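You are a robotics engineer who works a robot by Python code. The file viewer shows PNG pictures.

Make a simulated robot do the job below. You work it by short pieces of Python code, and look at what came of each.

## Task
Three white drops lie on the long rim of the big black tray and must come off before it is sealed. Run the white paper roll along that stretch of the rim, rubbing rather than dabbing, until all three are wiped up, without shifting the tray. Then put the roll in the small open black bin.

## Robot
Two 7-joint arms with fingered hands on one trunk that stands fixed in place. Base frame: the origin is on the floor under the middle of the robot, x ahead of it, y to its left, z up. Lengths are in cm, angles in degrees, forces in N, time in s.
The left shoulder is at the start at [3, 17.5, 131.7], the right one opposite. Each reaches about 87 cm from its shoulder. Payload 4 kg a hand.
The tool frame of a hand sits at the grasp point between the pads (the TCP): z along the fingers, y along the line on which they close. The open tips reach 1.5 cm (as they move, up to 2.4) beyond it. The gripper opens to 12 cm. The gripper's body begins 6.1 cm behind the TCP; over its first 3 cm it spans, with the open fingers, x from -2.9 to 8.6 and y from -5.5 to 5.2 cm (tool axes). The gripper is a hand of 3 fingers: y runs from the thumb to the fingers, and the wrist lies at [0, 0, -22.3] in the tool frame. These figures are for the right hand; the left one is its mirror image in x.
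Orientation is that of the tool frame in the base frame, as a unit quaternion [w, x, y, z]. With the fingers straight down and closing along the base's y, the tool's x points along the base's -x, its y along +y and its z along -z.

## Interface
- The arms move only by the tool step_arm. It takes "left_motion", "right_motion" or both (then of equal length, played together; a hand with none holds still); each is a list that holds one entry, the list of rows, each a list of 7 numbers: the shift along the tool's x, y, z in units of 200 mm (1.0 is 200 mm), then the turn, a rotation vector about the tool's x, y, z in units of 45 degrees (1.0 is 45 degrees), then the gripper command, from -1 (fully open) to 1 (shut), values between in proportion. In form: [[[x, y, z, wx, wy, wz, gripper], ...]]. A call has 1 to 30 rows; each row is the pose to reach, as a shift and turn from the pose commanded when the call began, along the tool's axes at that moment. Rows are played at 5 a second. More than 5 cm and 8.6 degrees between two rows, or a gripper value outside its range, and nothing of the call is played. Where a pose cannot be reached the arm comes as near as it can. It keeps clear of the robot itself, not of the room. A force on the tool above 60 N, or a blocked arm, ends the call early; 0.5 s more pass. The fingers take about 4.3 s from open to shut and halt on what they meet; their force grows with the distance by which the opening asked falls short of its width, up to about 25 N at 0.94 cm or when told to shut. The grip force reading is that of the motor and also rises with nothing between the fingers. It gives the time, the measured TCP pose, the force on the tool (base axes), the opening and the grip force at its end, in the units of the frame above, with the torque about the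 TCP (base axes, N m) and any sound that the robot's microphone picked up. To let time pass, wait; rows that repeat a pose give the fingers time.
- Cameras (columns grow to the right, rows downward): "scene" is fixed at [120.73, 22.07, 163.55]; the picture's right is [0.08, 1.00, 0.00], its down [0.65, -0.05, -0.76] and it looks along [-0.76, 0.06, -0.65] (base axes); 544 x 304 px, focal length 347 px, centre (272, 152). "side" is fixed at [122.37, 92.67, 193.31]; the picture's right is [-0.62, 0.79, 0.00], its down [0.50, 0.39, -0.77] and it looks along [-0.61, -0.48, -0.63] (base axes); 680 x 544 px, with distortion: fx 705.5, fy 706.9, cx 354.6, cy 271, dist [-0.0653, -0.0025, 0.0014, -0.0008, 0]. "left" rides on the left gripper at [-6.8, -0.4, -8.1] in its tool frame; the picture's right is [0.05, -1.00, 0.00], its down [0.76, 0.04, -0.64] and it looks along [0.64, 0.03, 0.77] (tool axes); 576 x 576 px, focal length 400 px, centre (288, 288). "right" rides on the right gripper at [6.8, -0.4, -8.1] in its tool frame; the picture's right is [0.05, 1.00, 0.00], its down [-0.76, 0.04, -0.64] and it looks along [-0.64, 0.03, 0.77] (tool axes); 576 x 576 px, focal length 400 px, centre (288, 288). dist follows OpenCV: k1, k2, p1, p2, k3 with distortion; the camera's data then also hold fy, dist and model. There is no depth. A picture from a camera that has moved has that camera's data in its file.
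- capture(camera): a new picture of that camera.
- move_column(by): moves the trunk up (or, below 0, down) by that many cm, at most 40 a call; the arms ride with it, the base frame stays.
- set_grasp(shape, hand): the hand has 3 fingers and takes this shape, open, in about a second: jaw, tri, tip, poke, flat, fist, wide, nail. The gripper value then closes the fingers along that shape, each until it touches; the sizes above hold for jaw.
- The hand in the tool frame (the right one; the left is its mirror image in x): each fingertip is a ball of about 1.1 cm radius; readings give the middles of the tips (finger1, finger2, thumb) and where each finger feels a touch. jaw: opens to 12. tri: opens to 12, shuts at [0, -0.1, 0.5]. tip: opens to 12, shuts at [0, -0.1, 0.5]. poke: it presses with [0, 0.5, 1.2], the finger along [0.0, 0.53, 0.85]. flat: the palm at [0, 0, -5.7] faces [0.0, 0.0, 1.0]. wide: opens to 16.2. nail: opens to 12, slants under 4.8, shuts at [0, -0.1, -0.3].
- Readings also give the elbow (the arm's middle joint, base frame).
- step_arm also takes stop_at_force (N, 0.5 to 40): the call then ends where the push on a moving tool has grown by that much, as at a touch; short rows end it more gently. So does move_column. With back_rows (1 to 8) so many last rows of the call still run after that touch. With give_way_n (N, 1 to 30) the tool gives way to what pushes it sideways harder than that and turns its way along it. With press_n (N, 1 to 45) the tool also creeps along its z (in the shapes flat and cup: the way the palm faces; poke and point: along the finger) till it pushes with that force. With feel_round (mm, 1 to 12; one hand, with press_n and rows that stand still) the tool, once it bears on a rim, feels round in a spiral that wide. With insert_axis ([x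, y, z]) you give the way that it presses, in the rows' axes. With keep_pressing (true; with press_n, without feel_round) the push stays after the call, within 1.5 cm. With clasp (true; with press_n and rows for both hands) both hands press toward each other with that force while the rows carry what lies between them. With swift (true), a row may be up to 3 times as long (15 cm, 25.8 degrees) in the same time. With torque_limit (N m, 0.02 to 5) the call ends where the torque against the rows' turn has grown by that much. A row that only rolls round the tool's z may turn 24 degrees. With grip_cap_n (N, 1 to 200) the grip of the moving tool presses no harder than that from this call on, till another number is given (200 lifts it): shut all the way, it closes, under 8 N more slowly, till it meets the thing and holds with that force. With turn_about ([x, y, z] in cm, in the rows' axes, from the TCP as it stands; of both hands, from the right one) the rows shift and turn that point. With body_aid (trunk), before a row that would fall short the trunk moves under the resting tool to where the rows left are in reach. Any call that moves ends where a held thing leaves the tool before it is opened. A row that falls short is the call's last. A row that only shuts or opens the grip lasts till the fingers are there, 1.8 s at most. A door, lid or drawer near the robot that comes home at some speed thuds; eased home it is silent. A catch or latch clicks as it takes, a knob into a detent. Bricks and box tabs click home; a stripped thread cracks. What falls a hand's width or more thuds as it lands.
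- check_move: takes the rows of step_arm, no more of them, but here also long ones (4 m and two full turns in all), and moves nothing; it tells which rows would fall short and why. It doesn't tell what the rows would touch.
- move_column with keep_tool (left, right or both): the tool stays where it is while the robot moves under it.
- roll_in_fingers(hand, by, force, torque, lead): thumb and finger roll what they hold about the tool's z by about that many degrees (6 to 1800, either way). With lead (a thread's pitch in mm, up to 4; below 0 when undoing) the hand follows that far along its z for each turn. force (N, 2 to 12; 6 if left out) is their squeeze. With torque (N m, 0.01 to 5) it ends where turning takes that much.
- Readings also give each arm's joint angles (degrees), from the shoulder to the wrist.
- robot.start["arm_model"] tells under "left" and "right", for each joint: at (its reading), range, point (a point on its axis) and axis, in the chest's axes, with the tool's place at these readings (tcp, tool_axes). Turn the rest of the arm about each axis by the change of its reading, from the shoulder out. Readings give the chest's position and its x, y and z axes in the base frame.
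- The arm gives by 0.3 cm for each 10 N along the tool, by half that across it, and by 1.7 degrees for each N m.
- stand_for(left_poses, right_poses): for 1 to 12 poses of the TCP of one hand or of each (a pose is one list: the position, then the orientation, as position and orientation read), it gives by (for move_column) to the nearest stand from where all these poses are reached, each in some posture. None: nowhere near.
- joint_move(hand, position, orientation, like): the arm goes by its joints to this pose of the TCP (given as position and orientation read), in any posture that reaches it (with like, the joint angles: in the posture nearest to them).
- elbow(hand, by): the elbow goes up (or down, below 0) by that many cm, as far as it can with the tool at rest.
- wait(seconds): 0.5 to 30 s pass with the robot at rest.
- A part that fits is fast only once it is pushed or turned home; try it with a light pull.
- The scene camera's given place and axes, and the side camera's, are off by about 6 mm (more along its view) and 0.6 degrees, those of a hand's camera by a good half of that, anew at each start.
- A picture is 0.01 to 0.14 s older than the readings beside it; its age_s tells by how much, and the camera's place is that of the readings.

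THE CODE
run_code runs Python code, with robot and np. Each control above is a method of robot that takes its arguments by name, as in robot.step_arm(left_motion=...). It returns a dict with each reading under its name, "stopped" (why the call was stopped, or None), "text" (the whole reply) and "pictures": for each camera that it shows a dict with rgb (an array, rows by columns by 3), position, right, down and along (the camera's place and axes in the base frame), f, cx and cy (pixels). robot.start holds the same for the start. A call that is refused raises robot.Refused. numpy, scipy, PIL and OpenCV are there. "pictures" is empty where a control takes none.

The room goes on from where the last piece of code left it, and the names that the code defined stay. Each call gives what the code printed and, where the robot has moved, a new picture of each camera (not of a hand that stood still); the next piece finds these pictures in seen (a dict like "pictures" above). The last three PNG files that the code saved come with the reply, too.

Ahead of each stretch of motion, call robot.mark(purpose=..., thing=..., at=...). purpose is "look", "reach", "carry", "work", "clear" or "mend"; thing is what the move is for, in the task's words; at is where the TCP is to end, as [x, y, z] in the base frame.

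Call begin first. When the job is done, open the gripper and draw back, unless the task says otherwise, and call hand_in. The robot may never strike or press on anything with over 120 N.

Request:
begin()

```text
The code runs in /workdir/runs/start0.
t: 0.0
left_position: [38.05, 40.39, 127.05]
left_orientation: [-0.001, 0.0, 1.0, 0.0]
left_ft_force: [0.1, 0.4, -0.4]
left_ft_torque: [0.01, 0.01, -0.01]
left_finger_gap: 11.97
left_grasp_force: 0.1
left_shape: jaw
left_fingertips: [[-1.54, 7.13, 0.53], [1.5, 7.13, 0.44], [0.03, -7.18, 0.34]]
left_joint angles: [12.5, 8.6, -12.6, 103.4, -18.7, 60.9, 73.3]
left_elbow: [10.91, 31.04, 161.29]
right_position: [44.7, 2.08, 126.9]
right_orientation: [0.001, -0.001, 1.0, 0.001]
right_ft_force: [-1.1, 0.2, -0.5]
right_ft_torque: [0.04, -0.03, 0.0]
right_finger_gap: 11.99
right_grasp_force: 0.1
right_shape: jaw
right_fingertips: [[1.48, 7.09, 0.5], [-1.43, 6.93, 0.53], [-0.04, -7.12, 0.24]]
right_joint angles: [-29.3, 34.1, 1.3, 93.3, -19.9, 64.5, -49.1]
right_elbow: [21.8, -16.29, 159.45]
trunk travel left (down, up): [-37.9, 16.1]
chest position: [-0.04, 0.01, 131.73]
chest axes: [[1.0, 0.0004, -0.0003], [-0.0004, 1.0, -0.0001], [0.0003, 0.0001, 1.0]]
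at 0 s; pictures: scene, right, left, side
```

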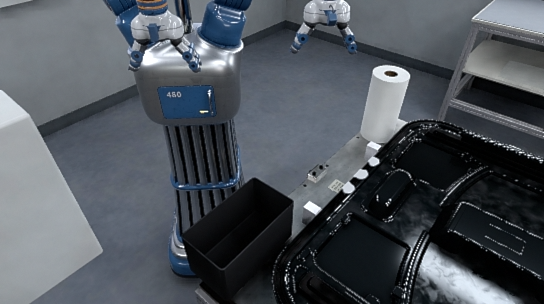

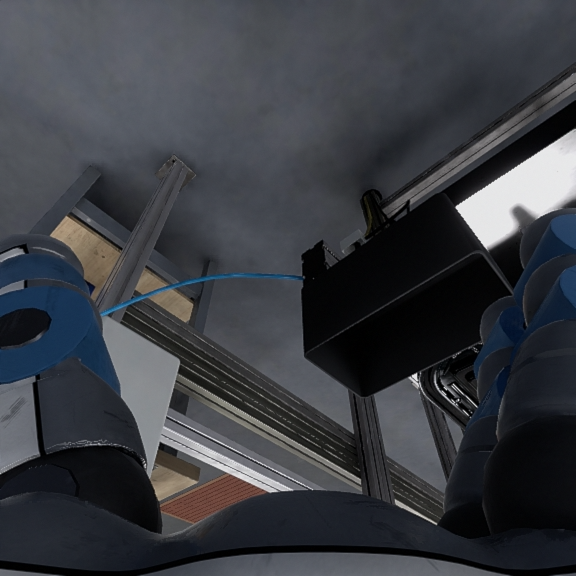

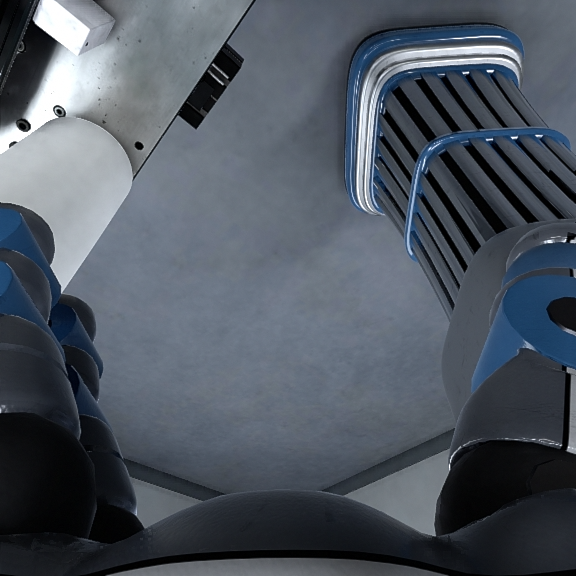

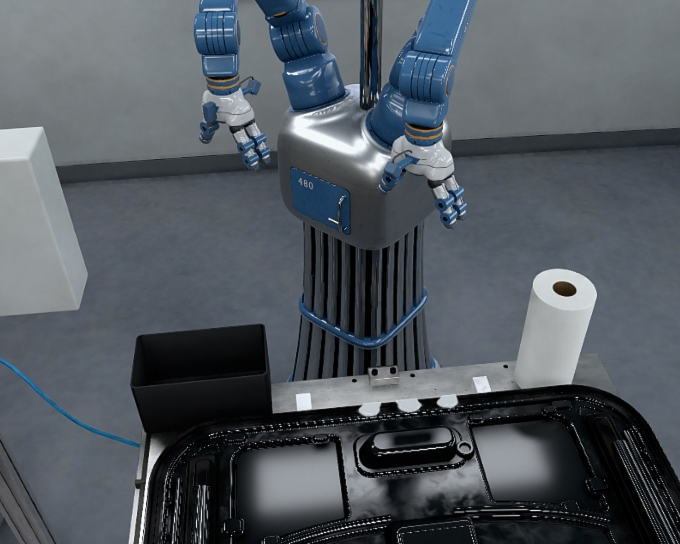

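```python
from PIL import Image
import cv2, json
P=robot.start['pictures']
for k,v in P.items():
    print(k,{a:(b if a!='rgb' else b.shape) for a,b in v.items()})
print({k:v for k,v in robot.start.items() if k not in('pictures',)})
def crop(pic,x0,y0,x1,y1,s,name,gamma=1.0,grid=None):
    im=pic['rgb'][y0:y1,x0:x1]
    im=(255*(im/255.)**gamma).astype(np.uint8)
    im=cv2.resize(im,None,fx=s,fy=s,interpolation=cv2.INTER_CUBIC)
    if grid:
        im=im.copy()
        for x in range((x0//grid+1)*grid,x1,grid):
            X=int((x-x0+.5)*s); cv2.line(im,(X,0),(X,8),(255,255,0),1); cv2.putText(im,str(x),(X-12,22),0,.4,(255,255,0),1)
        for y in range((y0//grid+1)*grid,y1,grid):
            Y=int((y-y0+.5)*s); cv2.line(im,(0,Y),(8,Y),(255,255,0),1); cv2.putText(im,str(y),(10,Y+4),0,.4,(255,255,0),1)
        for x in range((x0//grid+1)*grid,x1,grid):
            for y in range((y0//grid+1)*grid,y1,grid):
                cv2.circle(im,(int((x-x0+.5)*s),int((y-y0+.5)*s)),1,(255,0,0),-1)
    Image.fromarray(im).save(name)
crop(P['scene'],260,50,460,250,5,'a.png',0.7,20)
crop(P['side'],280,250,640,480,3,'b.png',0.7,20)
crop(P['side'],100,300,340,500,4,'c.png',0.5,20)
```

```text
scene {'position': array([120.73,  22.07, 163.55]), 'right': array([0.0807, 0.9967, 0.    ]), 'down': array([ 0.6453, -0.0522, -0.7622]), 'along': array([-0.7597,  0.0615, -0.6474]), 'f': 346.8, 'cx': 272.0, 'cy': 152.0, 'age_s': 0.07, 'rgb': (304, 544, 3)}
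right {'position': array([ 38.  ,   1.62, 135.26]), 'right': array([-0.0538,  0.9986, -0.0017]), 'down': array([0.7645, 0.0423, 0.6433]), 'along': array([ 0.6424,  0.0333, -0.7656]), 'f': 399.9, 'cx': 288.0, 'cy': 288.0, 'age_s': 0.042, 'rgb': (576, 576, 3)}
left {'position': array([ 44.78,  39.93, 135.01]), 'right': array([-0.0539, -0.9986,  0.0016]), 'down': array([-0.7637,  0.0422,  0.6442]), 'along': array([-0.6434,  0.0335, -0.7649]), 'f': 399.9, 'cx': 288.0, 'cy': 288.0, 'age_s': 0.032, 'rgb': (576, 576, 3)}
side {'position': array([122.37,  92.67, 193.31]), 'right': array([-0.6153,  0.7883,  0.    ]), 'down': array([ 0.4995,  0.3898, -0.7737]), 'along': array([-0.6099, -0.476 , -0.6336]), 'f': 705.5, 'cx': 354.6, 'cy': 271.0, 'fy': 706.9, 'dist': array([-0.0653, -0.0025,  0.0014, -0.0008,  0.    ]), 'model': 'radial', 'age_s': 0.042, 'rgb': (544, 680, 3)}
{'stopped': None, 'text': 't: 0.0\nleft_position: [38.05, 40.39, 127.05]\nleft_orientation: [-0.001, 0.0, 1.0, 0.0]\nleft_ft_force: [0.1, 0.4, -0.4]\nleft_ft_torque: [0.01, 0.01, -0.01]\nleft_finger_gap: 11.97\nleft_grasp_force: 0.1\nleft_shape: jaw\nleft_fingertips: [[-1.54, 7.13, 0.53], [1.5, 7.13, 0.44], [0.03, -7.18, 0.34]]\nleft_joint angles: [12.5, 8.6, -12.6, 103.4, -18.7, 60.9, 73.3]\nleft_elbow: [10.91, 31.04, 161.29]\nright_position: [44.7, 2.08, 126.9]\nright_orientation: [0.001, -0.001, 1.0, 0.001]\nright_ft_force: [-1.1, 0.2, -0.5]\nright_ft_torque: [0.04, -0.03, 0.0]\nright_finger_gap: 11.99\nright_grasp_force: 0.1\nright_shape: jaw\nright_fingertips: [[1.48, 7.09, 0.5], [-1.43, 6.93, 0.53], [-0.04, -7.12, 0.24]]\nright_joint angles: [-29.3, 34.1, 1.3, 93.3, -19.9, 64.5, -49.1]\nright_elbow: [21.8, -16.29, 159.45]\ntrunk travel left (down, up): [-37.9, 16.1]\nchest position: [-0.04, 0.01, 131.73]\nchest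 axes: [[1.0, 0.0004, -0.0003], [-0.0004, 1.0, -0.0001], [0.0003, 0.0001, 1.0]]', 't': 0.0, 'left_position': [38.05, 40.39, 127.05], 'left_orientation': [-0.001, 0.0, 1.0, 0.0], 'left_ft_force': [0.1, 0.4, -0.4], 'left_ft_torque': [0.01, 0.01, -0.01], 'left_finger_gap': 11.97, 'left_grasp_force': 0.1, 'left_shape': 'jaw', 'left_fingertips': [[-1.54, 7.13, 0.53], [1.5, 7.13, 0.44], [0.03, -7.18, 0.34]], 'left_joint angles': [12.5, 8.6, -12.6, 103.4, -18.7, 60.9, 73.3], 'left_elbow': [10.91, 31.04, 161.29], 'right_position': [44.7, 2.08, 126.9], 'right_orientation': [0.001, -0.001, 1.0, 0.001], 'right_ft_force': [-1.1, 0.2, -0.5], 'right_ft_torque': [0.04, -0.03, 0.0], 'right_finger_gap': 11.99, 'right_grasp_force': 0.1, 'right_shape': 'jaw', 'right_fingertips': [[1.48, 7.09, 0.5], [-1.43, 6.93, 0.53], [-0.04, -7.12, 0.24]], 'right_joint angles': [-29.3, 34.1, 1.3, 93.3, -19.9, 64.5, -49.1], 'right_elbow': [21.8, -16.29, 159.45], 'trunk travel left (down, up)': [-37.9, 16.1], 'chest position': [-0.04, 0.01, 131.73], 'chest axes': [[1.0, 0.0004, -0.0003], [-0.0004, 1.0, -0.0001], [0.0003, 0.0001, 1.0]], 'arm_model': {'left': {'at': [12.54, 8.56, -12.56, 103.42, -18.71, 60.89, 73.3], 'range': [[-129.0, 129.0], [-84.0, 118.0], [-147.0, 147.0], [2.0, 147.0], [-164.0, 164.0], [-115.0, 115.0], [-172.0, 172.0]], 'point': [[2.96, 12.01, -15.01], [2.96, 17.49, 0.02], [4.4, 21.18, 9.19], [11.0, 31.03, 29.56], [20.49, 35.09, 27.76], [37.97, 40.34, 17.6], [37.97, 40.34, 10.6]], 'axis': [[-0.0003, 0.3429, 0.9394], [-0.2171, 0.917, -0.3347], [-0.145, -0.3694, -0.9179], [-0.4219, 0.8622, -0.2804], [-0.8369, -0.2514, 0.4862], [-0.2877, 0.9577, -0.0001], [-0.0004, 0.0, 1.0]], 'slides': [False, False, False, False, False, False, False], 'tcp': [37.98, 40.34, -4.66], 'tool_axes': [[-1.0, -0.0003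, -0.0004], [-0.0003, 1.0, 0.0], [0.0004, 0.0, -1.0]]}, 'right': {'at': [-29.31, 34.12, 1.28, 93.31, -19.94, 64.47, -49.06], 'range': [[-129.0, 129.0], [-84.0, 118.0], [-147.0, 147.0], [2.0, 147.0], [-164.0, 164.0], [-115.0, 115.0], [-172.0, 172.0]], 'point': [[2.96, -12.02, -15.01], [2.96, -17.51, 0.02], [7.84, -17.77, 8.73], [21.78, -16.25, 27.67], [30.39, -10.4, 26.49], [44.62, 1.96, 17.49], [44.63, 1.96, 10.49]], 'axis': [[0.0003, 0.343, -0.9394], [-0.4896, 0.8191, 0.2989], [0.4888, -0.026, 0.872], [-0.5056, 0.8061, 0.3075], [0.6815, 0.5917, -0.4306], [-0.6557, 0.755, -0.0003], [0.0004, 0.0, -1.0]], 'slides': [False, False, False, False, False, False, False], 'tcp': [44.63, 1.96, -4.76], 'tool_axes': [[-1.0, -0.0005, -0.0004], [-0.0005, 1.0, 0.0], [0.0004, 0.0, -1.0]]}}}
at 0 s; pictures: a.png, b.png, c.png
```

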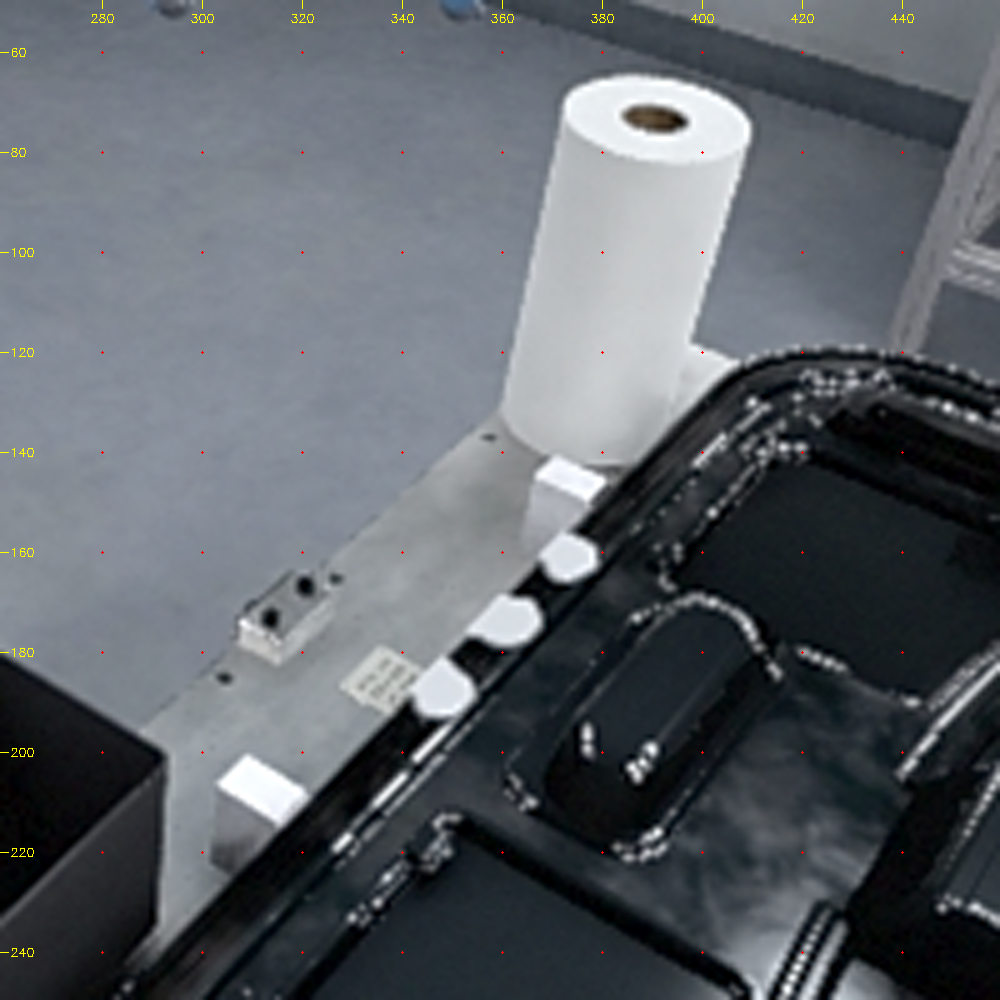

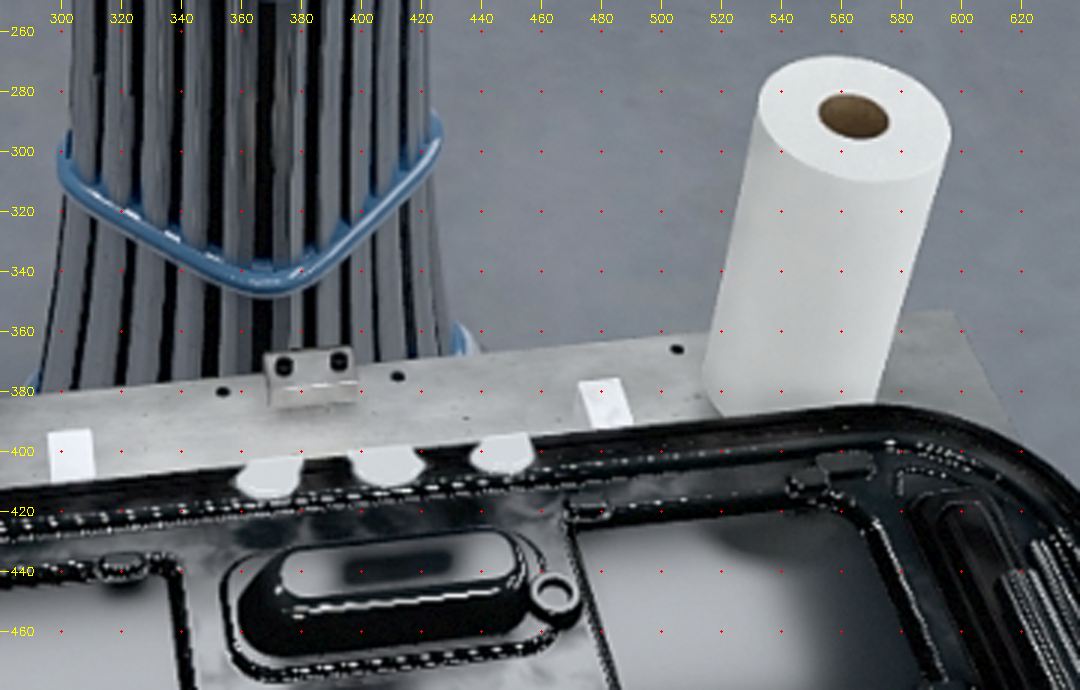

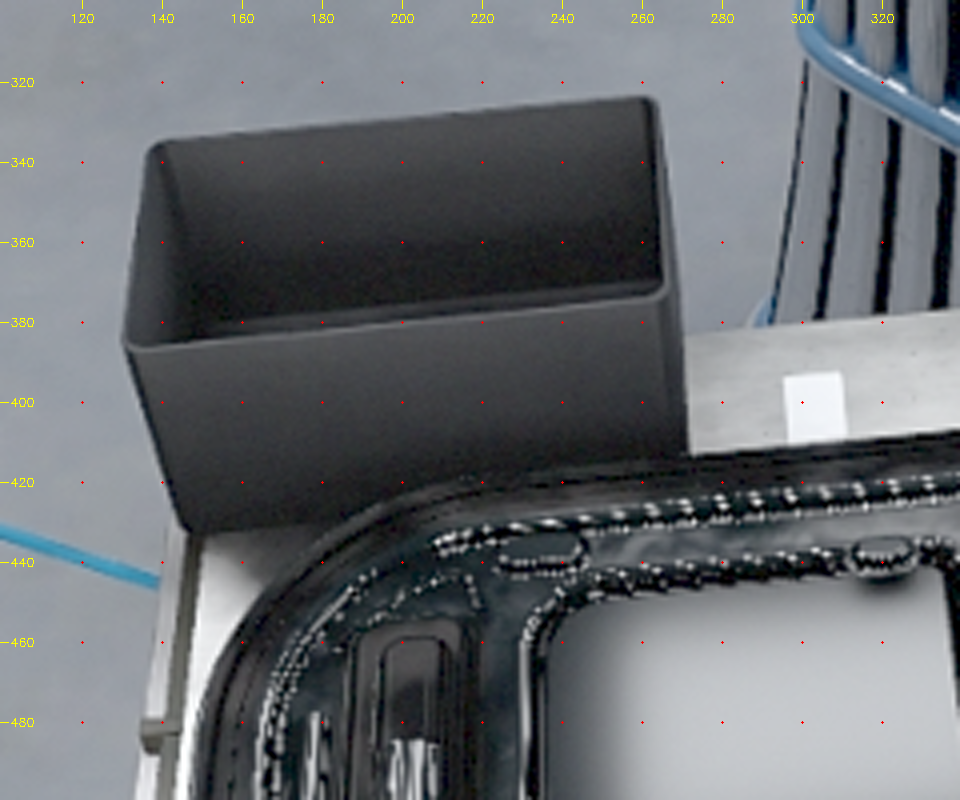

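```python
np.set_printoptions(precision=2,suppress=True)
def ray(p,u,v):
    f=p['f'];fy=p.get('fy',f)
    if 'dist' in p:
        K=np.array([[f,0,p['cx']],[0,fy,p['cy']],[0,0,1]])
        x,y=cv2.undistortPoints(np.array([[[u,v]]],float),K,np.array(p['dist']))[0,0]
    else: x=(u-p['cx'])/f;y=(v-p['cy'])/fy
    d=np.array(p['along'])+x*np.array(p['right'])+y*np.array(p['down'])
    return np.array(p['position'],float),d/np.linalg.norm(d)
def proj(p,X):
    X=np.atleast_2d(X)-p['position']
    c=np.stack([X@p['right'],X@p['down'],X@p['along']],1)
    f=p['f'];fy=p.get('fy',f)
    K=np.array([[f,0,p['cx']],[0,fy,p['cy']],[0,0,1]])
    return cv2.projectPoints(c,np.zeros(3),np.zeros(3),K,np.array(p.get('dist',np.zeros(5)),float))[0][:,0]
def tri(*obs):
    A=np.zeros((3,3));b=np.zeros(3);rs=[]
    for p,u,v in obs:
        o,d=ray(p,u,v);M=np.eye(3)-np.outer(d,d);A+=M;b+=M@o;rs.append((o,M))
    X=np.linalg.solve(A,b)
    return X,np.array([np.linalg.norm(M@(X-o)) for o,M in rs])
def onz(p,u,v,z):
    o,d=ray(p,u,v);return o+d*(z-o[2])/d[2]
S,D,L,Rr=P['scene'],P['side'],P['left'],P['right']
def sa(X,Y): return (S,260+X/5-.5,50+Y/5-.5)
def sb(X,Y): return (D,280+X/3-.5,250+Y/3-.5)
def sc(X,Y): return (D,100+X/4-.5,300+Y/4-.5)
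for n,a,b in [('rolltop',sa(655,119),sb(853,116)),('d1',sa(569,557),sb(502,453)),('d2',sa(507,620),sb(387,466)),('d3',sa(443,689),sb(269,477)),
 ('hole1',sa(489,437),sb(677,349)),('hole2',sa(336,579),sb(398,376)),('hole3',sa(225,678),sb(223,391)),('bolt1',sa(305,585),sb(339,361)),('bolt2',sa(270,618),sb(284,366)),
 ('blk1a',sa(556,457),sb(620,379)),('blk1b',sa(536,474),sb(578,382)),('blk2a',sa(246,757),sb(92,429)),('blk2b',sa(217,783),sb(48,432))]:
    print(n,*tri(a,b))
crop(S,170,160,330,304,6,'a.png',0.5,20)
crop(Rr,280,170,540,420,4,'b.png',0.4,20)
crop(L,0,0,260,310,3,'c.png',0.9,20)
```

```text
rolltop [ 28.81  65.06 114.51] [0.56 0.56]
d1 [50.05 56.25 98.76] [0.55 0.55]
d2 [54.69 51.44 98.58] [0.48 0.48]
d3 [59.59 46.66 98.72] [0.49 0.49]
hole1 [30.58 58.04 92.13] [0.55 0.55]
hole2 [43.53 44.97 91.98] [0.57 0.57]
hole3 [51.38 36.91 92.  ] [0.55 0.55]
bolt1 [46.4  42.33 94.21] [0.48 0.48]
bolt2 [48.84 39.81 94.1 ] [0.53 0.53]
blk1a [40.34 58.57 98.12] [0.56 0.56]
blk1b [42.22 56.75 98.35] [0.5 0.5]
blk2a [62.6  35.91 97.87] [0.54 0.54]
blk2b [64.47 34.15 98.14] [0.48 0.48]
at 0 s; pictures: a.png, b.png, c.png
```

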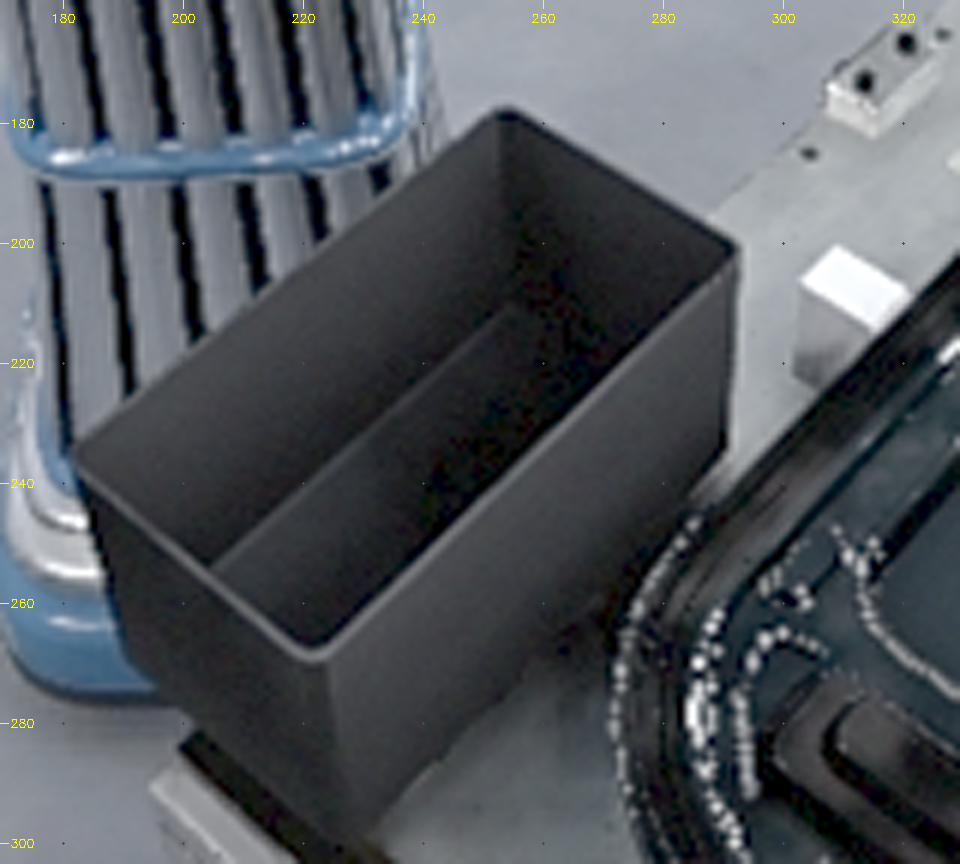

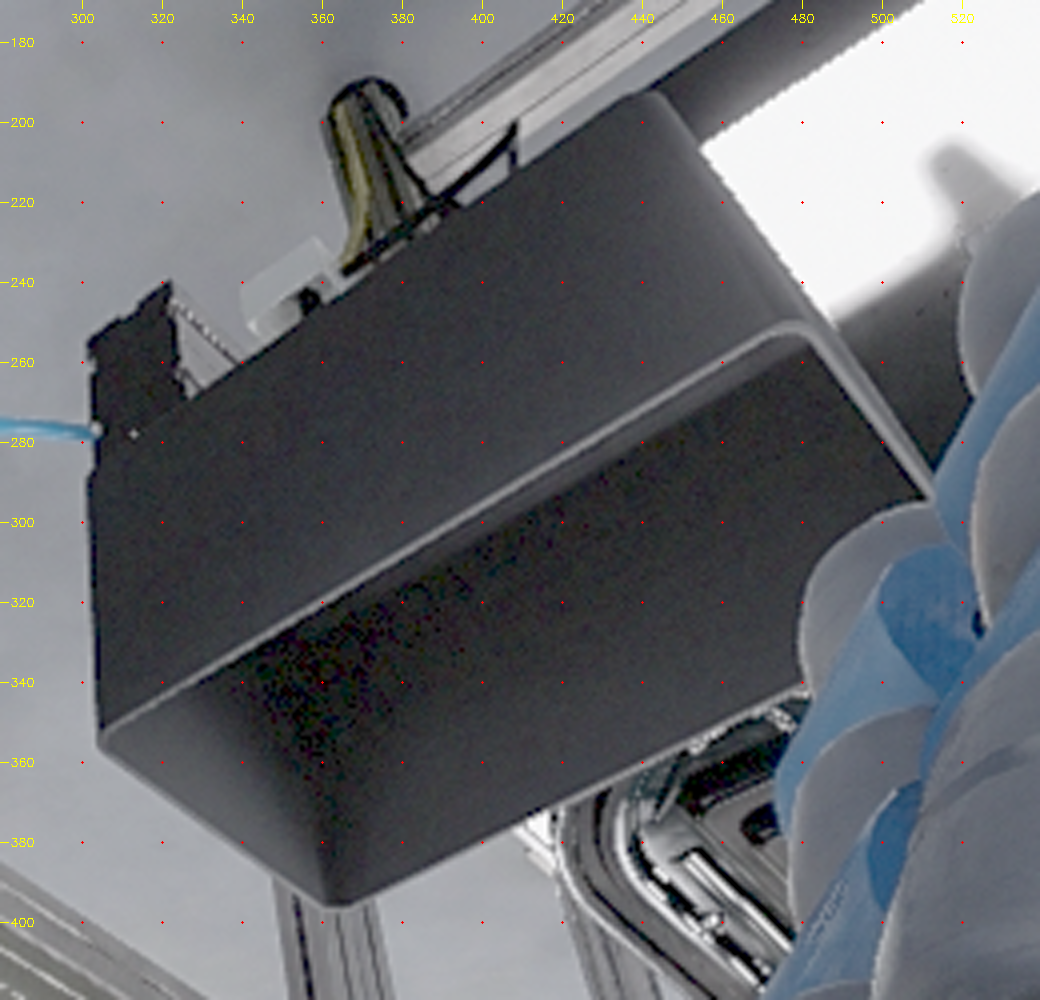

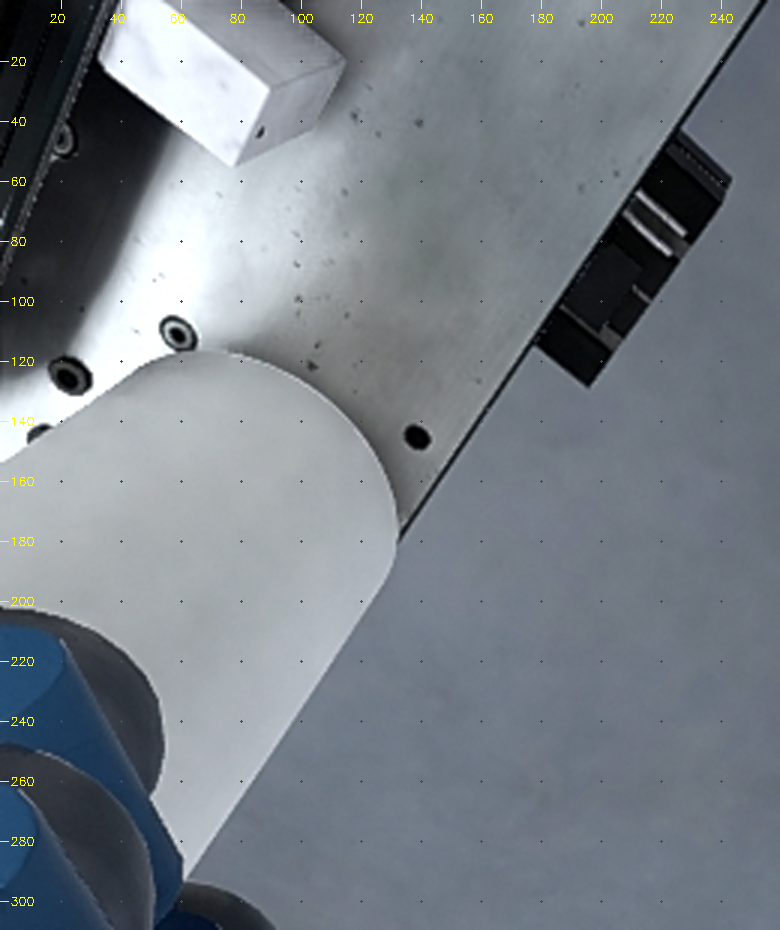

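```python
from scipy.spatial.transform import Rotation as Ro, Slerp
from scipy.optimize import least_squares
def s2(X,Y): return (S,170+X/6-.5,160+Y/6-.5)
def rb(X,Y): return (Rr,280+X/4-.5,170+Y/4-.5)
def lc(X,Y): return (L,X/3-.5,Y/3-.5)
OBS={'rolltop':[sa(655,119),sb(853,116)],'d1':[sa(569,557),sb(502,453)],'d2':[sa(507,620),sb(387,466)],'d3':[sa(443,689),sb(269,477)],
 'hole1':[sa(489,437),sb(677,349),lc(417,437)],'hole2':[sa(336,579),sb(398,376)],'hole3':[sa(225,678),sb(223,391)],'bolt1':[sa(305,585),sb(339,361)],'bolt2':[sa(270,618),sb(284,366)],
 'blk1a':[sa(556,457),sb(620,379),lc(235,166)],'blk1b':[sa(536,474),sb(578,382),lc(270,88)],'blk2a':[sa(246,757),sb(92,429)],'blk2b':[sa(217,783),sb(48,432)],
 'binA':[s2(505,108),sc(652,98),rb(795,325)],'binB':[s2(738,249),sc(665,293)],'binC':[s2(315,656),sc(130,347),rb(338,905)],'binD':[s2(77,458),sc(153,146),rb(102,742)]}
for n,o in OBS.items(): print(n,*tri(*o))
def adj(p,q):
    R=Ro.from_rotvec(np.radians(q[3:])).as_matrix()
    r=dict(p);r['position']=p['position']+q[:3]
    for k in('right','down','along'): r[k]=R@p[k]
    return r
def ba(OBS,cams,sig,fixed=[]):
    names=list(OBS)
    x0=np.concatenate([np.zeros(6*len(cams))]+[tri(*OBS[n])[0] for n in names])
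    def res(x):
        cs={id(c):adj(c,x[6*i:6*i+6]) for i,c in enumerate(cams)}
        r=[]
        for i,c in enumerate(cams): r+=list(x[6*i:6*i+6]/sig[i])
        for j,n in enumerate(names):
            X=x[6*len(cams)+3*j:][:3]
            for p,u,v in OBS[n]: r+=list((proj(cs[id(p)],X)[0]-[u,v])/(1.5 if n.startswith('bin') else .6))
        for X,(p,u,v),s in fixed: r+=list((proj(cs[id(p)],X)[0]-[u,v])/s)
        return np.array(r)
    s=least_squares(res,x0)
    print('cost',s.cost); print(s.x[:6*len(cams)].reshape(-1,6))
    return [adj(c,s.x[6*i:6*i+6]) for i,c in enumerate(cams)],{n:s.x[6*len(cams)+3*j:][:3] for j,n in enumerate(names)}
(S2,D2,L2,R2),PT=ba(OBS,[S,D,L,Rr],[.5,.5,.25,.25])
for n in PT: print(n,PT[n])
def Rq(q): return Ro.from_quat([q[1],q[2],q[3],q[0]]).as_matrix()
st=robot.start
def mark_img(pic,pts,box,s,name,gamma=1):
    x0,y0,x1,y1=box
    im=(255*(pic['rgb'][y0:y1,x0:x1]/255.)**gamma).astype(np.uint8)
    im=cv2.resize(im,None,fx=s,fy=s,interpolation=cv2.INTER_CUBIC).copy()
    for u,v in proj(pic,np.array(pts)): cv2.circle(im,(int((u-x0+.5)*s),int((v-y0+.5)*s)),2,(255,0,0),-1)
    Image.fromarray(im).save(name)
tips=[np.array(st[h+'_position'])+Rq(st[h+'_orientation'])@t for h in('left','right') for t in st[h+'_fingertips']]
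zt=PT['rolltop'][2]
for pp in [sb(758,104),sb(950,133),sb(838,56),sb(872,182)]:
    X=onz(D2,pp[1],pp[2],zt);print(X,np.linalg.norm(X-PT['rolltop']))
def circ(c,r,z,n=36): return [np.array([c[0]+r*np.cos(a),c[1]+r*np.sin(a),z]) for a in np.linspace(0,2*np.pi,n,endpoint=False)]
pts=tips+circ(PT['rolltop'],5.25,zt)+circ(PT['rolltop'],5.25,PT['hole1'][2])
mark_img(S2,pts,(110,0,430,160),4,'a.png');mark_img(D2,pts,(180,100,620,420),3,'b.png');mark_img(L2,pts,(0,0,260,310),3,'c.png')
```

```text
rolltop [ 28.81  65.06 114.51] [0.56 0.56]
d1 [50.05 56.25 98.76] [0.55 0.55]
d2 [54.69 51.44 98.58] [0.48 0.48]
d3 [59.59 46.66 98.72] [0.49 0.49]
hole1 [29.5  57.79 91.14] [0.94 0.48 0.6 ]
hole2 [43.53 44.97 91.98] [0.57 0.57]
hole3 [51.38 36.91 92.  ] [0.55 0.55]
bolt1 [46.4  42.33 94.21] [0.48 0.48]
bolt2 [48.84 39.81 94.1 ] [0.53 0.53]
blk1a [39.3  58.32 97.08] [0.96 0.52 0.62]
blk1b [41.13 56.5  97.29] [0.93 0.47 0.59]
blk2a [62.6  35.91 97.87] [0.54 0.54]
blk2b [64.47 34.15 98.14] [0.48 0.48]
binA [ 59.05  21.75 103.38] [0.8  0.59 0.6 ]
binB [ 67.88  30.89 104.17] [0.51 0.51]
binC [ 83.42  14.74 103.24] [0.72 0.49 0.42]
binD [ 75.16   6.13 103.44] [0.85 0.49 0.51]
cost 2.3965149573138524
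[[-0.05 -0.35  0.02 -0.3   0.02  0.42]
 [ 0.11  0.05 -0.09  0.11 -0.17  0.09]
 [ 0.05  0.    0.02 -0.   -0.04  0.01]
 [-0.06  0.07  0.    0.04  0.03  0.04]]
rolltop [ 27.42  64.52 113.25]
d1 [49.   55.69 97.29]
d2 [53.77 50.84 97.12]
d3 [58.77 46.01 97.29]
hole1 [29.18 57.44 90.46]
hole2 [42.36 44.19 90.33]
hole3 [50.39 36.05 90.37]
bolt1 [45.35 41.54 92.61]
bolt2 [47.82 38.99 92.52]
blk1a [39.12 57.94 96.53]
blk1b [40.92 56.16 96.73]
blk2a [61.84 35.12 96.45]
blk2b [63.75 33.35 96.71]
binA [ 59.09  21.36 103.14]
binB [ 67.25  30.08 102.91]
binC [ 83.55  14.48 102.99]
binD [ 75.35   5.81 103.18]
[ 29.85  59.63 113.25] 5.458722099111229
[ 25.28  69.62 113.25] 5.532538089335642
[ 22.85  61.41 113.25] 5.528855678833259
[ 31.95  67.81 113.25] 5.6046822229788225
at 0 s; pictures: a.png, b.png, c.png
```

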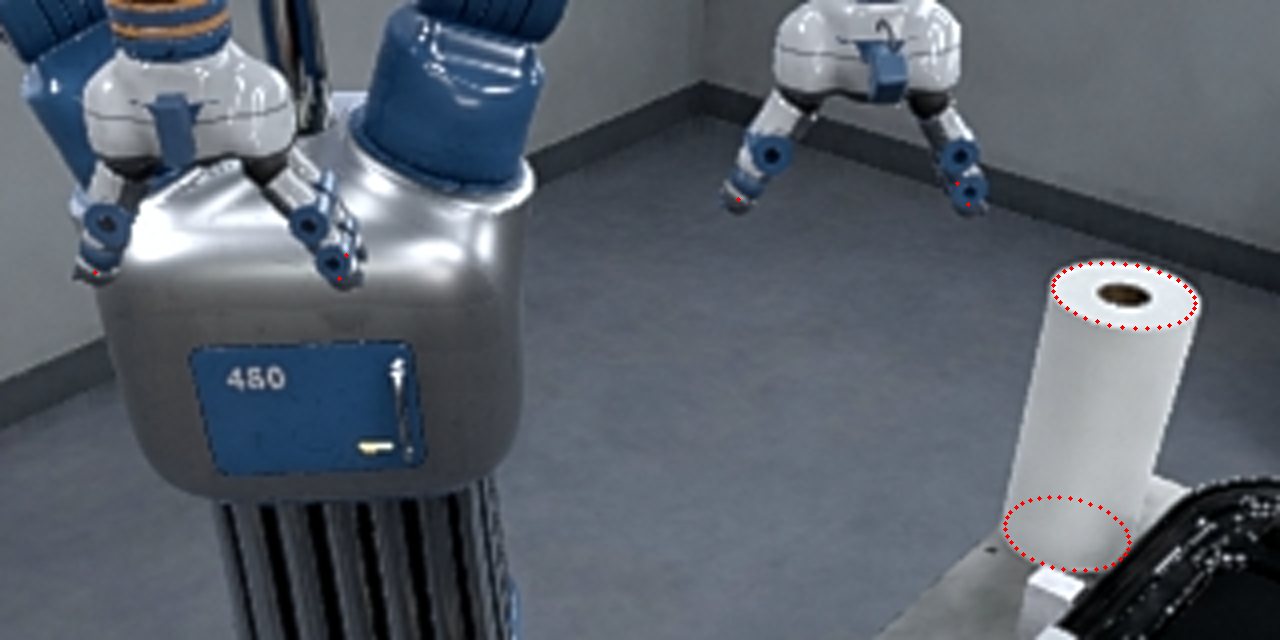

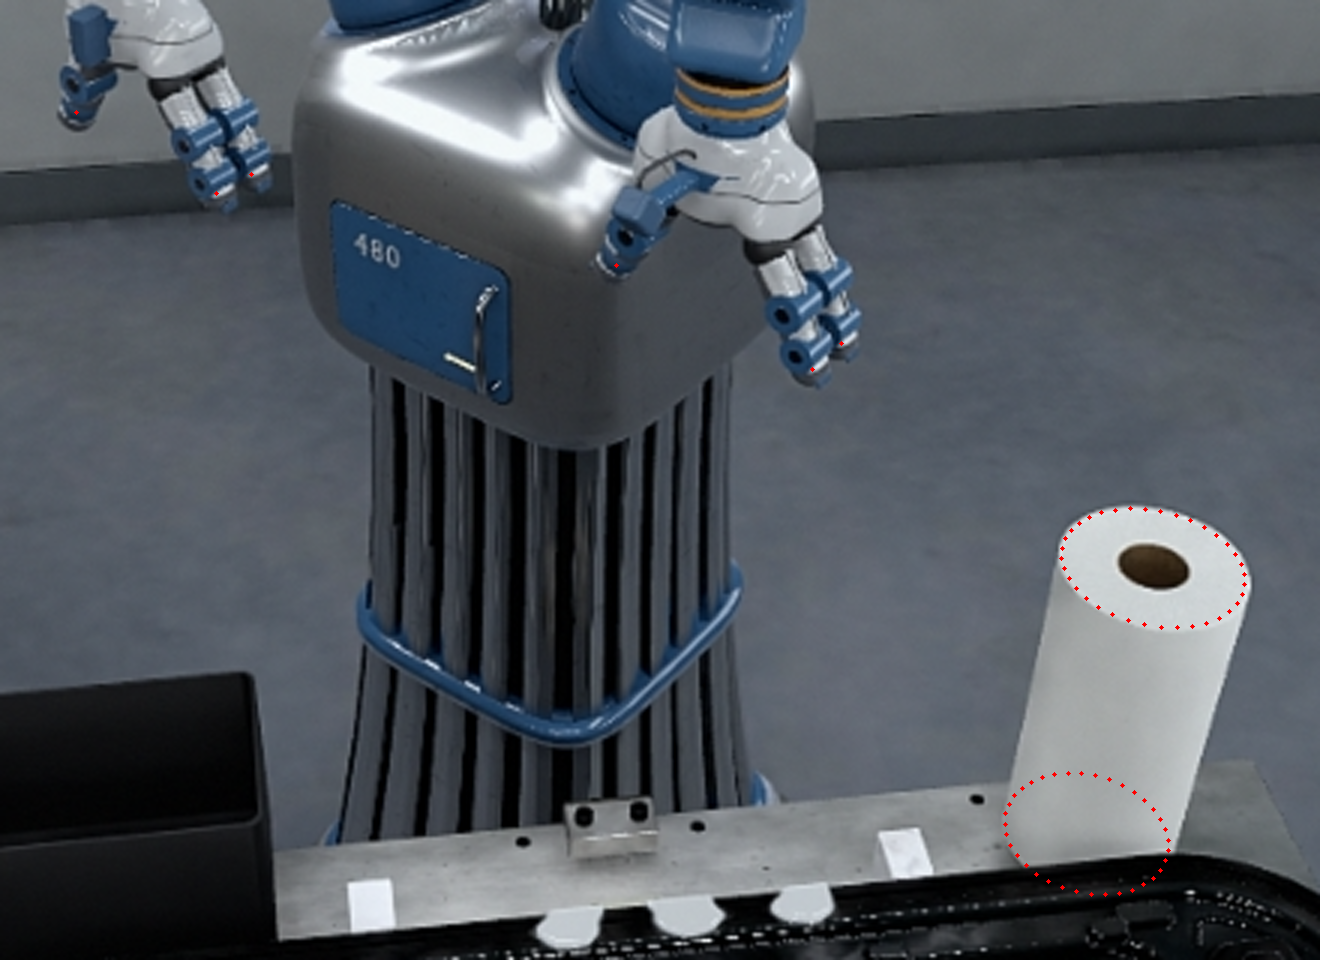

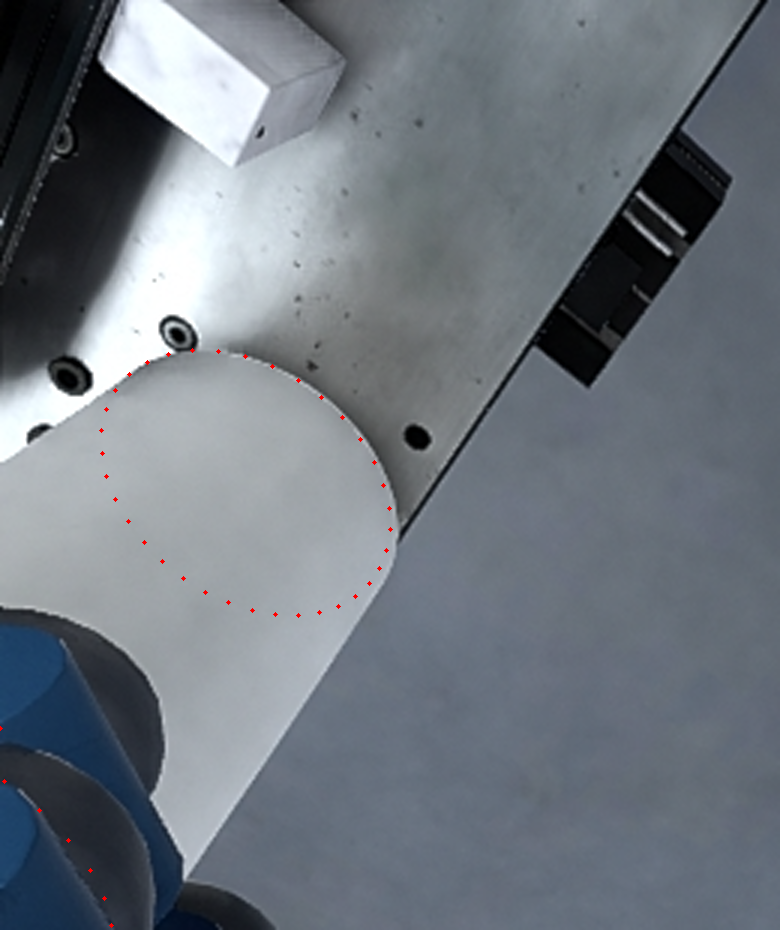

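```python
QC={'scene':np.array([-0.05,-0.35,0.02,-0.3,0.02,0.42]),'side':np.array([0.11,0.05,-0.09,0.11,-0.17,0.09])}
def avg(cam,n=6):
    ims=[];
    for i in range(n):
        r=robot.capture(camera=cam);p=r['pictures'][cam];ims.append(p['rgb'].astype(float))
    p=dict(p);p['rgb']=np.mean(ims,0)
    return p,r
Sa,r=avg('scene');Da,r=avg('side');Ra,r=avg('right')
print(r['text'])
crop(Sa,320,140,430,235,9,'a.png',0.5,10)
crop(Da,335,380,495,490,7,'b.png',0.5,10)
def Rt(az,pitch):
    a,p=np.radians([az,pitch])
    z=np.array([np.cos(a)*np.cos(p),np.sin(a)*np.cos(p),-np.sin(p)]);y=np.array([-np.sin(a),np.cos(a),0]);return np.stack([np.cross(y,z),y,z],1)
def qR(R):
    q=Ro.from_matrix(R).as_quat();return [q[3],q[0],q[1],q[2]]
for pit in(0,20,60,90):
    ps=[[27.4,64.5,108]+qR(Rt(55,pit)),[45,60,115]+qR(Rt(45,pit)),[63,42,115]+qR(Rt(45,pit)),[69.5,19.7,108.5]+qR(Rt(20,pit))]
    print(pit,robot.stand_for(left_poses=ps)['text'])
```

```text
taken
0 by: 0.0
20 by: 0.0
60 by: 0.0
90 by: None
at 0 s; pictures: scene, side, a.png, b.png
```

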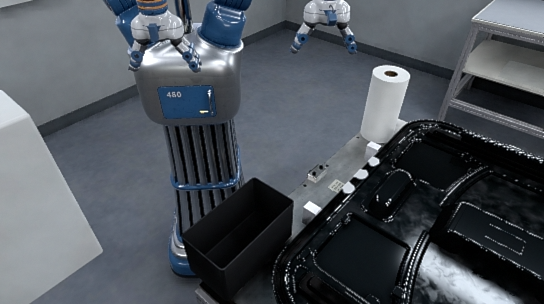

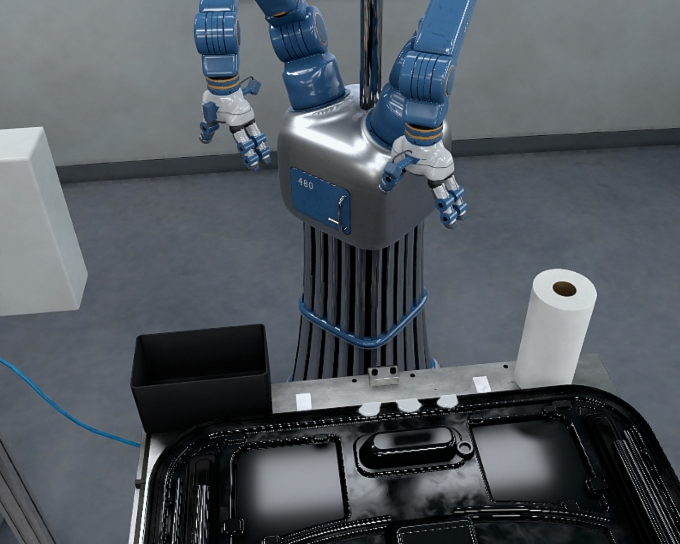

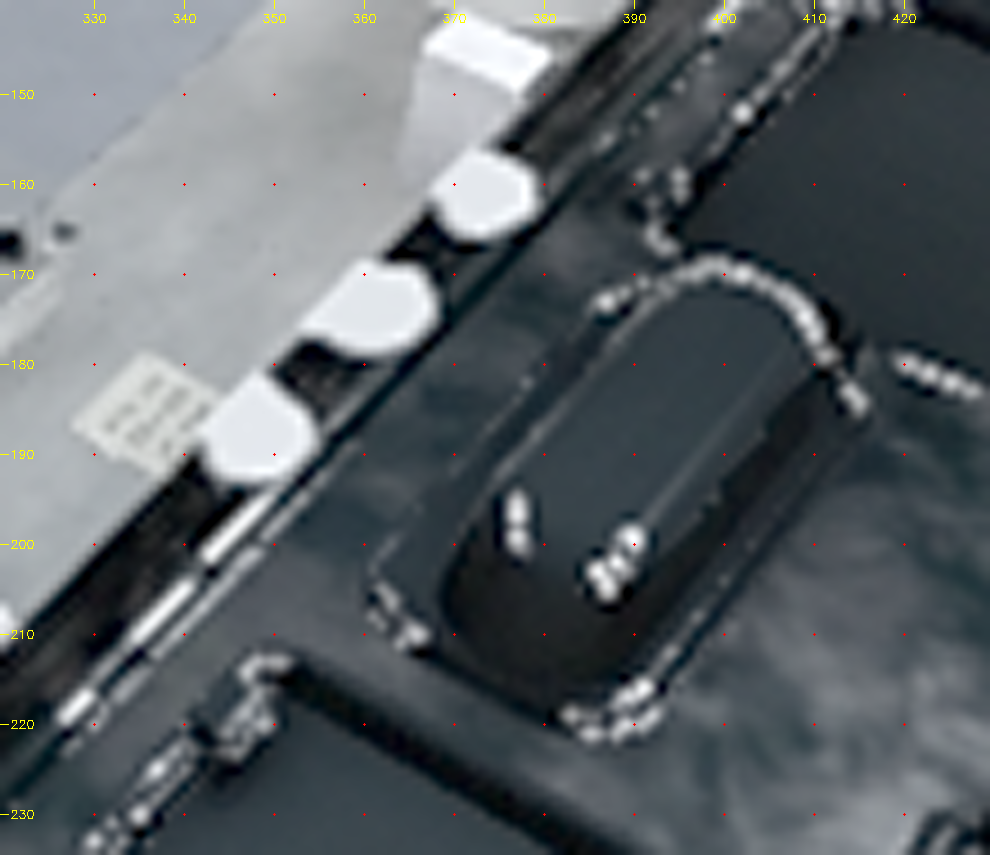

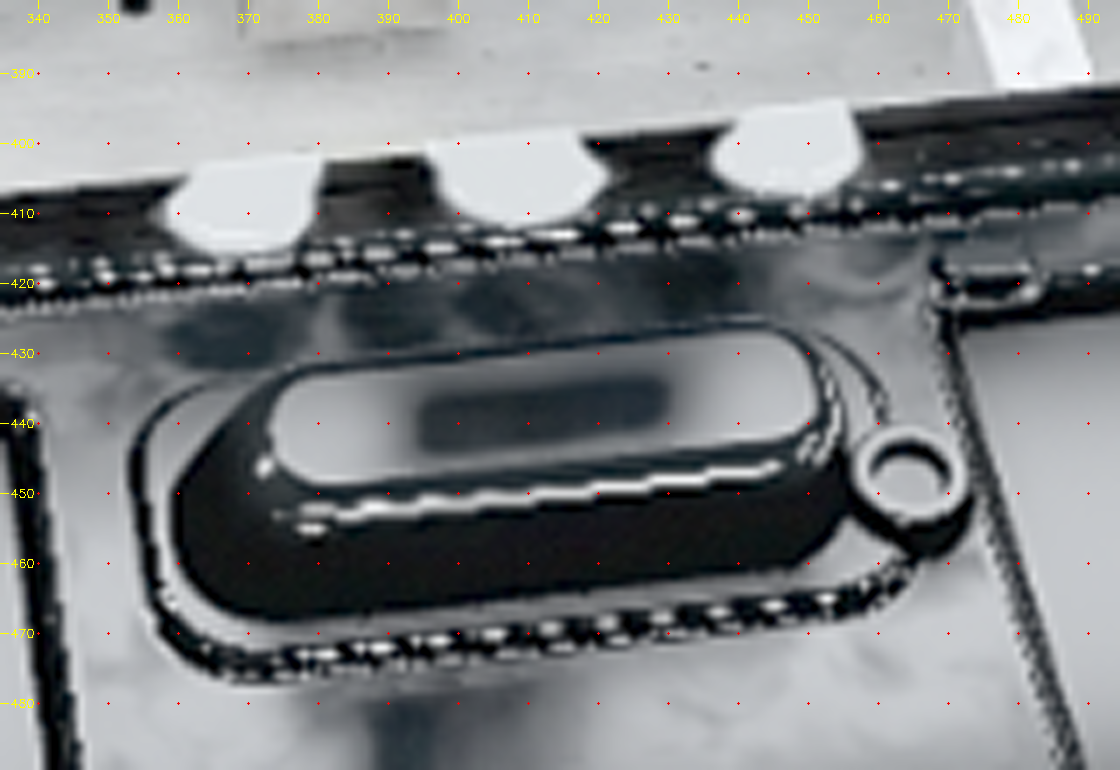

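```python
U=PT['hole3']-PT['hole1'];U[2]=0;U/=np.linalg.norm(U);N=np.array([-U[1],U[0],0]);print(U,N,np.degrees(np.arctan2(N[1],N[0])))
for n in PT: print(n,np.array([PT[n]@U,PT[n]@N,PT[n][2]]))
def rect(pic,u0,u1,n0,n1,z,s=20,gamma=.5,g=2):
    us=np.arange(u0,u1,1/s);ns=np.arange(n1,n0,-1/s)
    uu,nn=np.meshgrid(us,ns);X=uu[...,None]*U+nn[...,None]*N+np.array([0,0,z])
    uv=proj(pic,X.reshape(-1,3)).reshape(*uu.shape,2).astype(np.float32)
    im=cv2.remap((255*(pic['rgb']/255.)**gamma).astype(np.uint8),uv[...,0],uv[...,1],cv2.INTER_CUBIC)
    for u in range(int(np.ceil(u0/g))*g,int(u1),g):
        cv2.putText(im,str(u),(int((u-u0)*s)-8,12),0,.35,(255,255,0),1)
        for n in range(int(np.ceil(n0/g))*g,int(n1),g):
            cv2.circle(im,(int((u-u0)*s),int((n1-n)*s)),1,(255,0,0),-1)
            cv2.putText(im,str(n),(0,int((n1-n)*s)+4),0,.35,(255,255,0),1)
    return im
Sa=adj(Sa,QC['scene']);Da=adj(Da,QC['side']);Ra2=dict(R2);Ra2['rgb']=Ra['rgb']
Image.fromarray(np.vstack([rect(p,-24,26,68,92,97.2) for p in(Sa,Da)])).save('a.png')
Image.fromarray(np.vstack([rect(p,23,53,54,71,103.05,25,.4) for p in(Sa,Da,Ra2)])).save('b.png')
```

```text
[ 0.7  -0.71  0.  ] [0.71 0.7  0.  ] 44.753873865083975
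rolltop [-26.52  64.9  113.25]
d1 [-5.04 74.01 97.29]
d2 [ 1.75 73.98 97.12]
d3 [ 8.7  74.13 97.29]
hole1 [-20.25  61.17  90.46]
hole2 [-1.56 61.2  90.33]
hole3 [ 9.88 61.17 90.37]
bolt1 [ 2.43 61.45 92.61]
bolt2 [ 5.98 61.41 92.52]
blk1a [-13.6   68.57  96.53]
blk1b [-11.07  68.6   96.73]
blk2a [18.6  68.64 96.45]
blk2b [21.2  68.76 96.71]
binA [ 26.43  57.   103.14]
binB [ 25.99  68.94 102.91]
binC [ 48.54  69.53 102.99]
binD [ 48.93  57.59 103.18]
at 0 s; pictures: a.png, b.png
```

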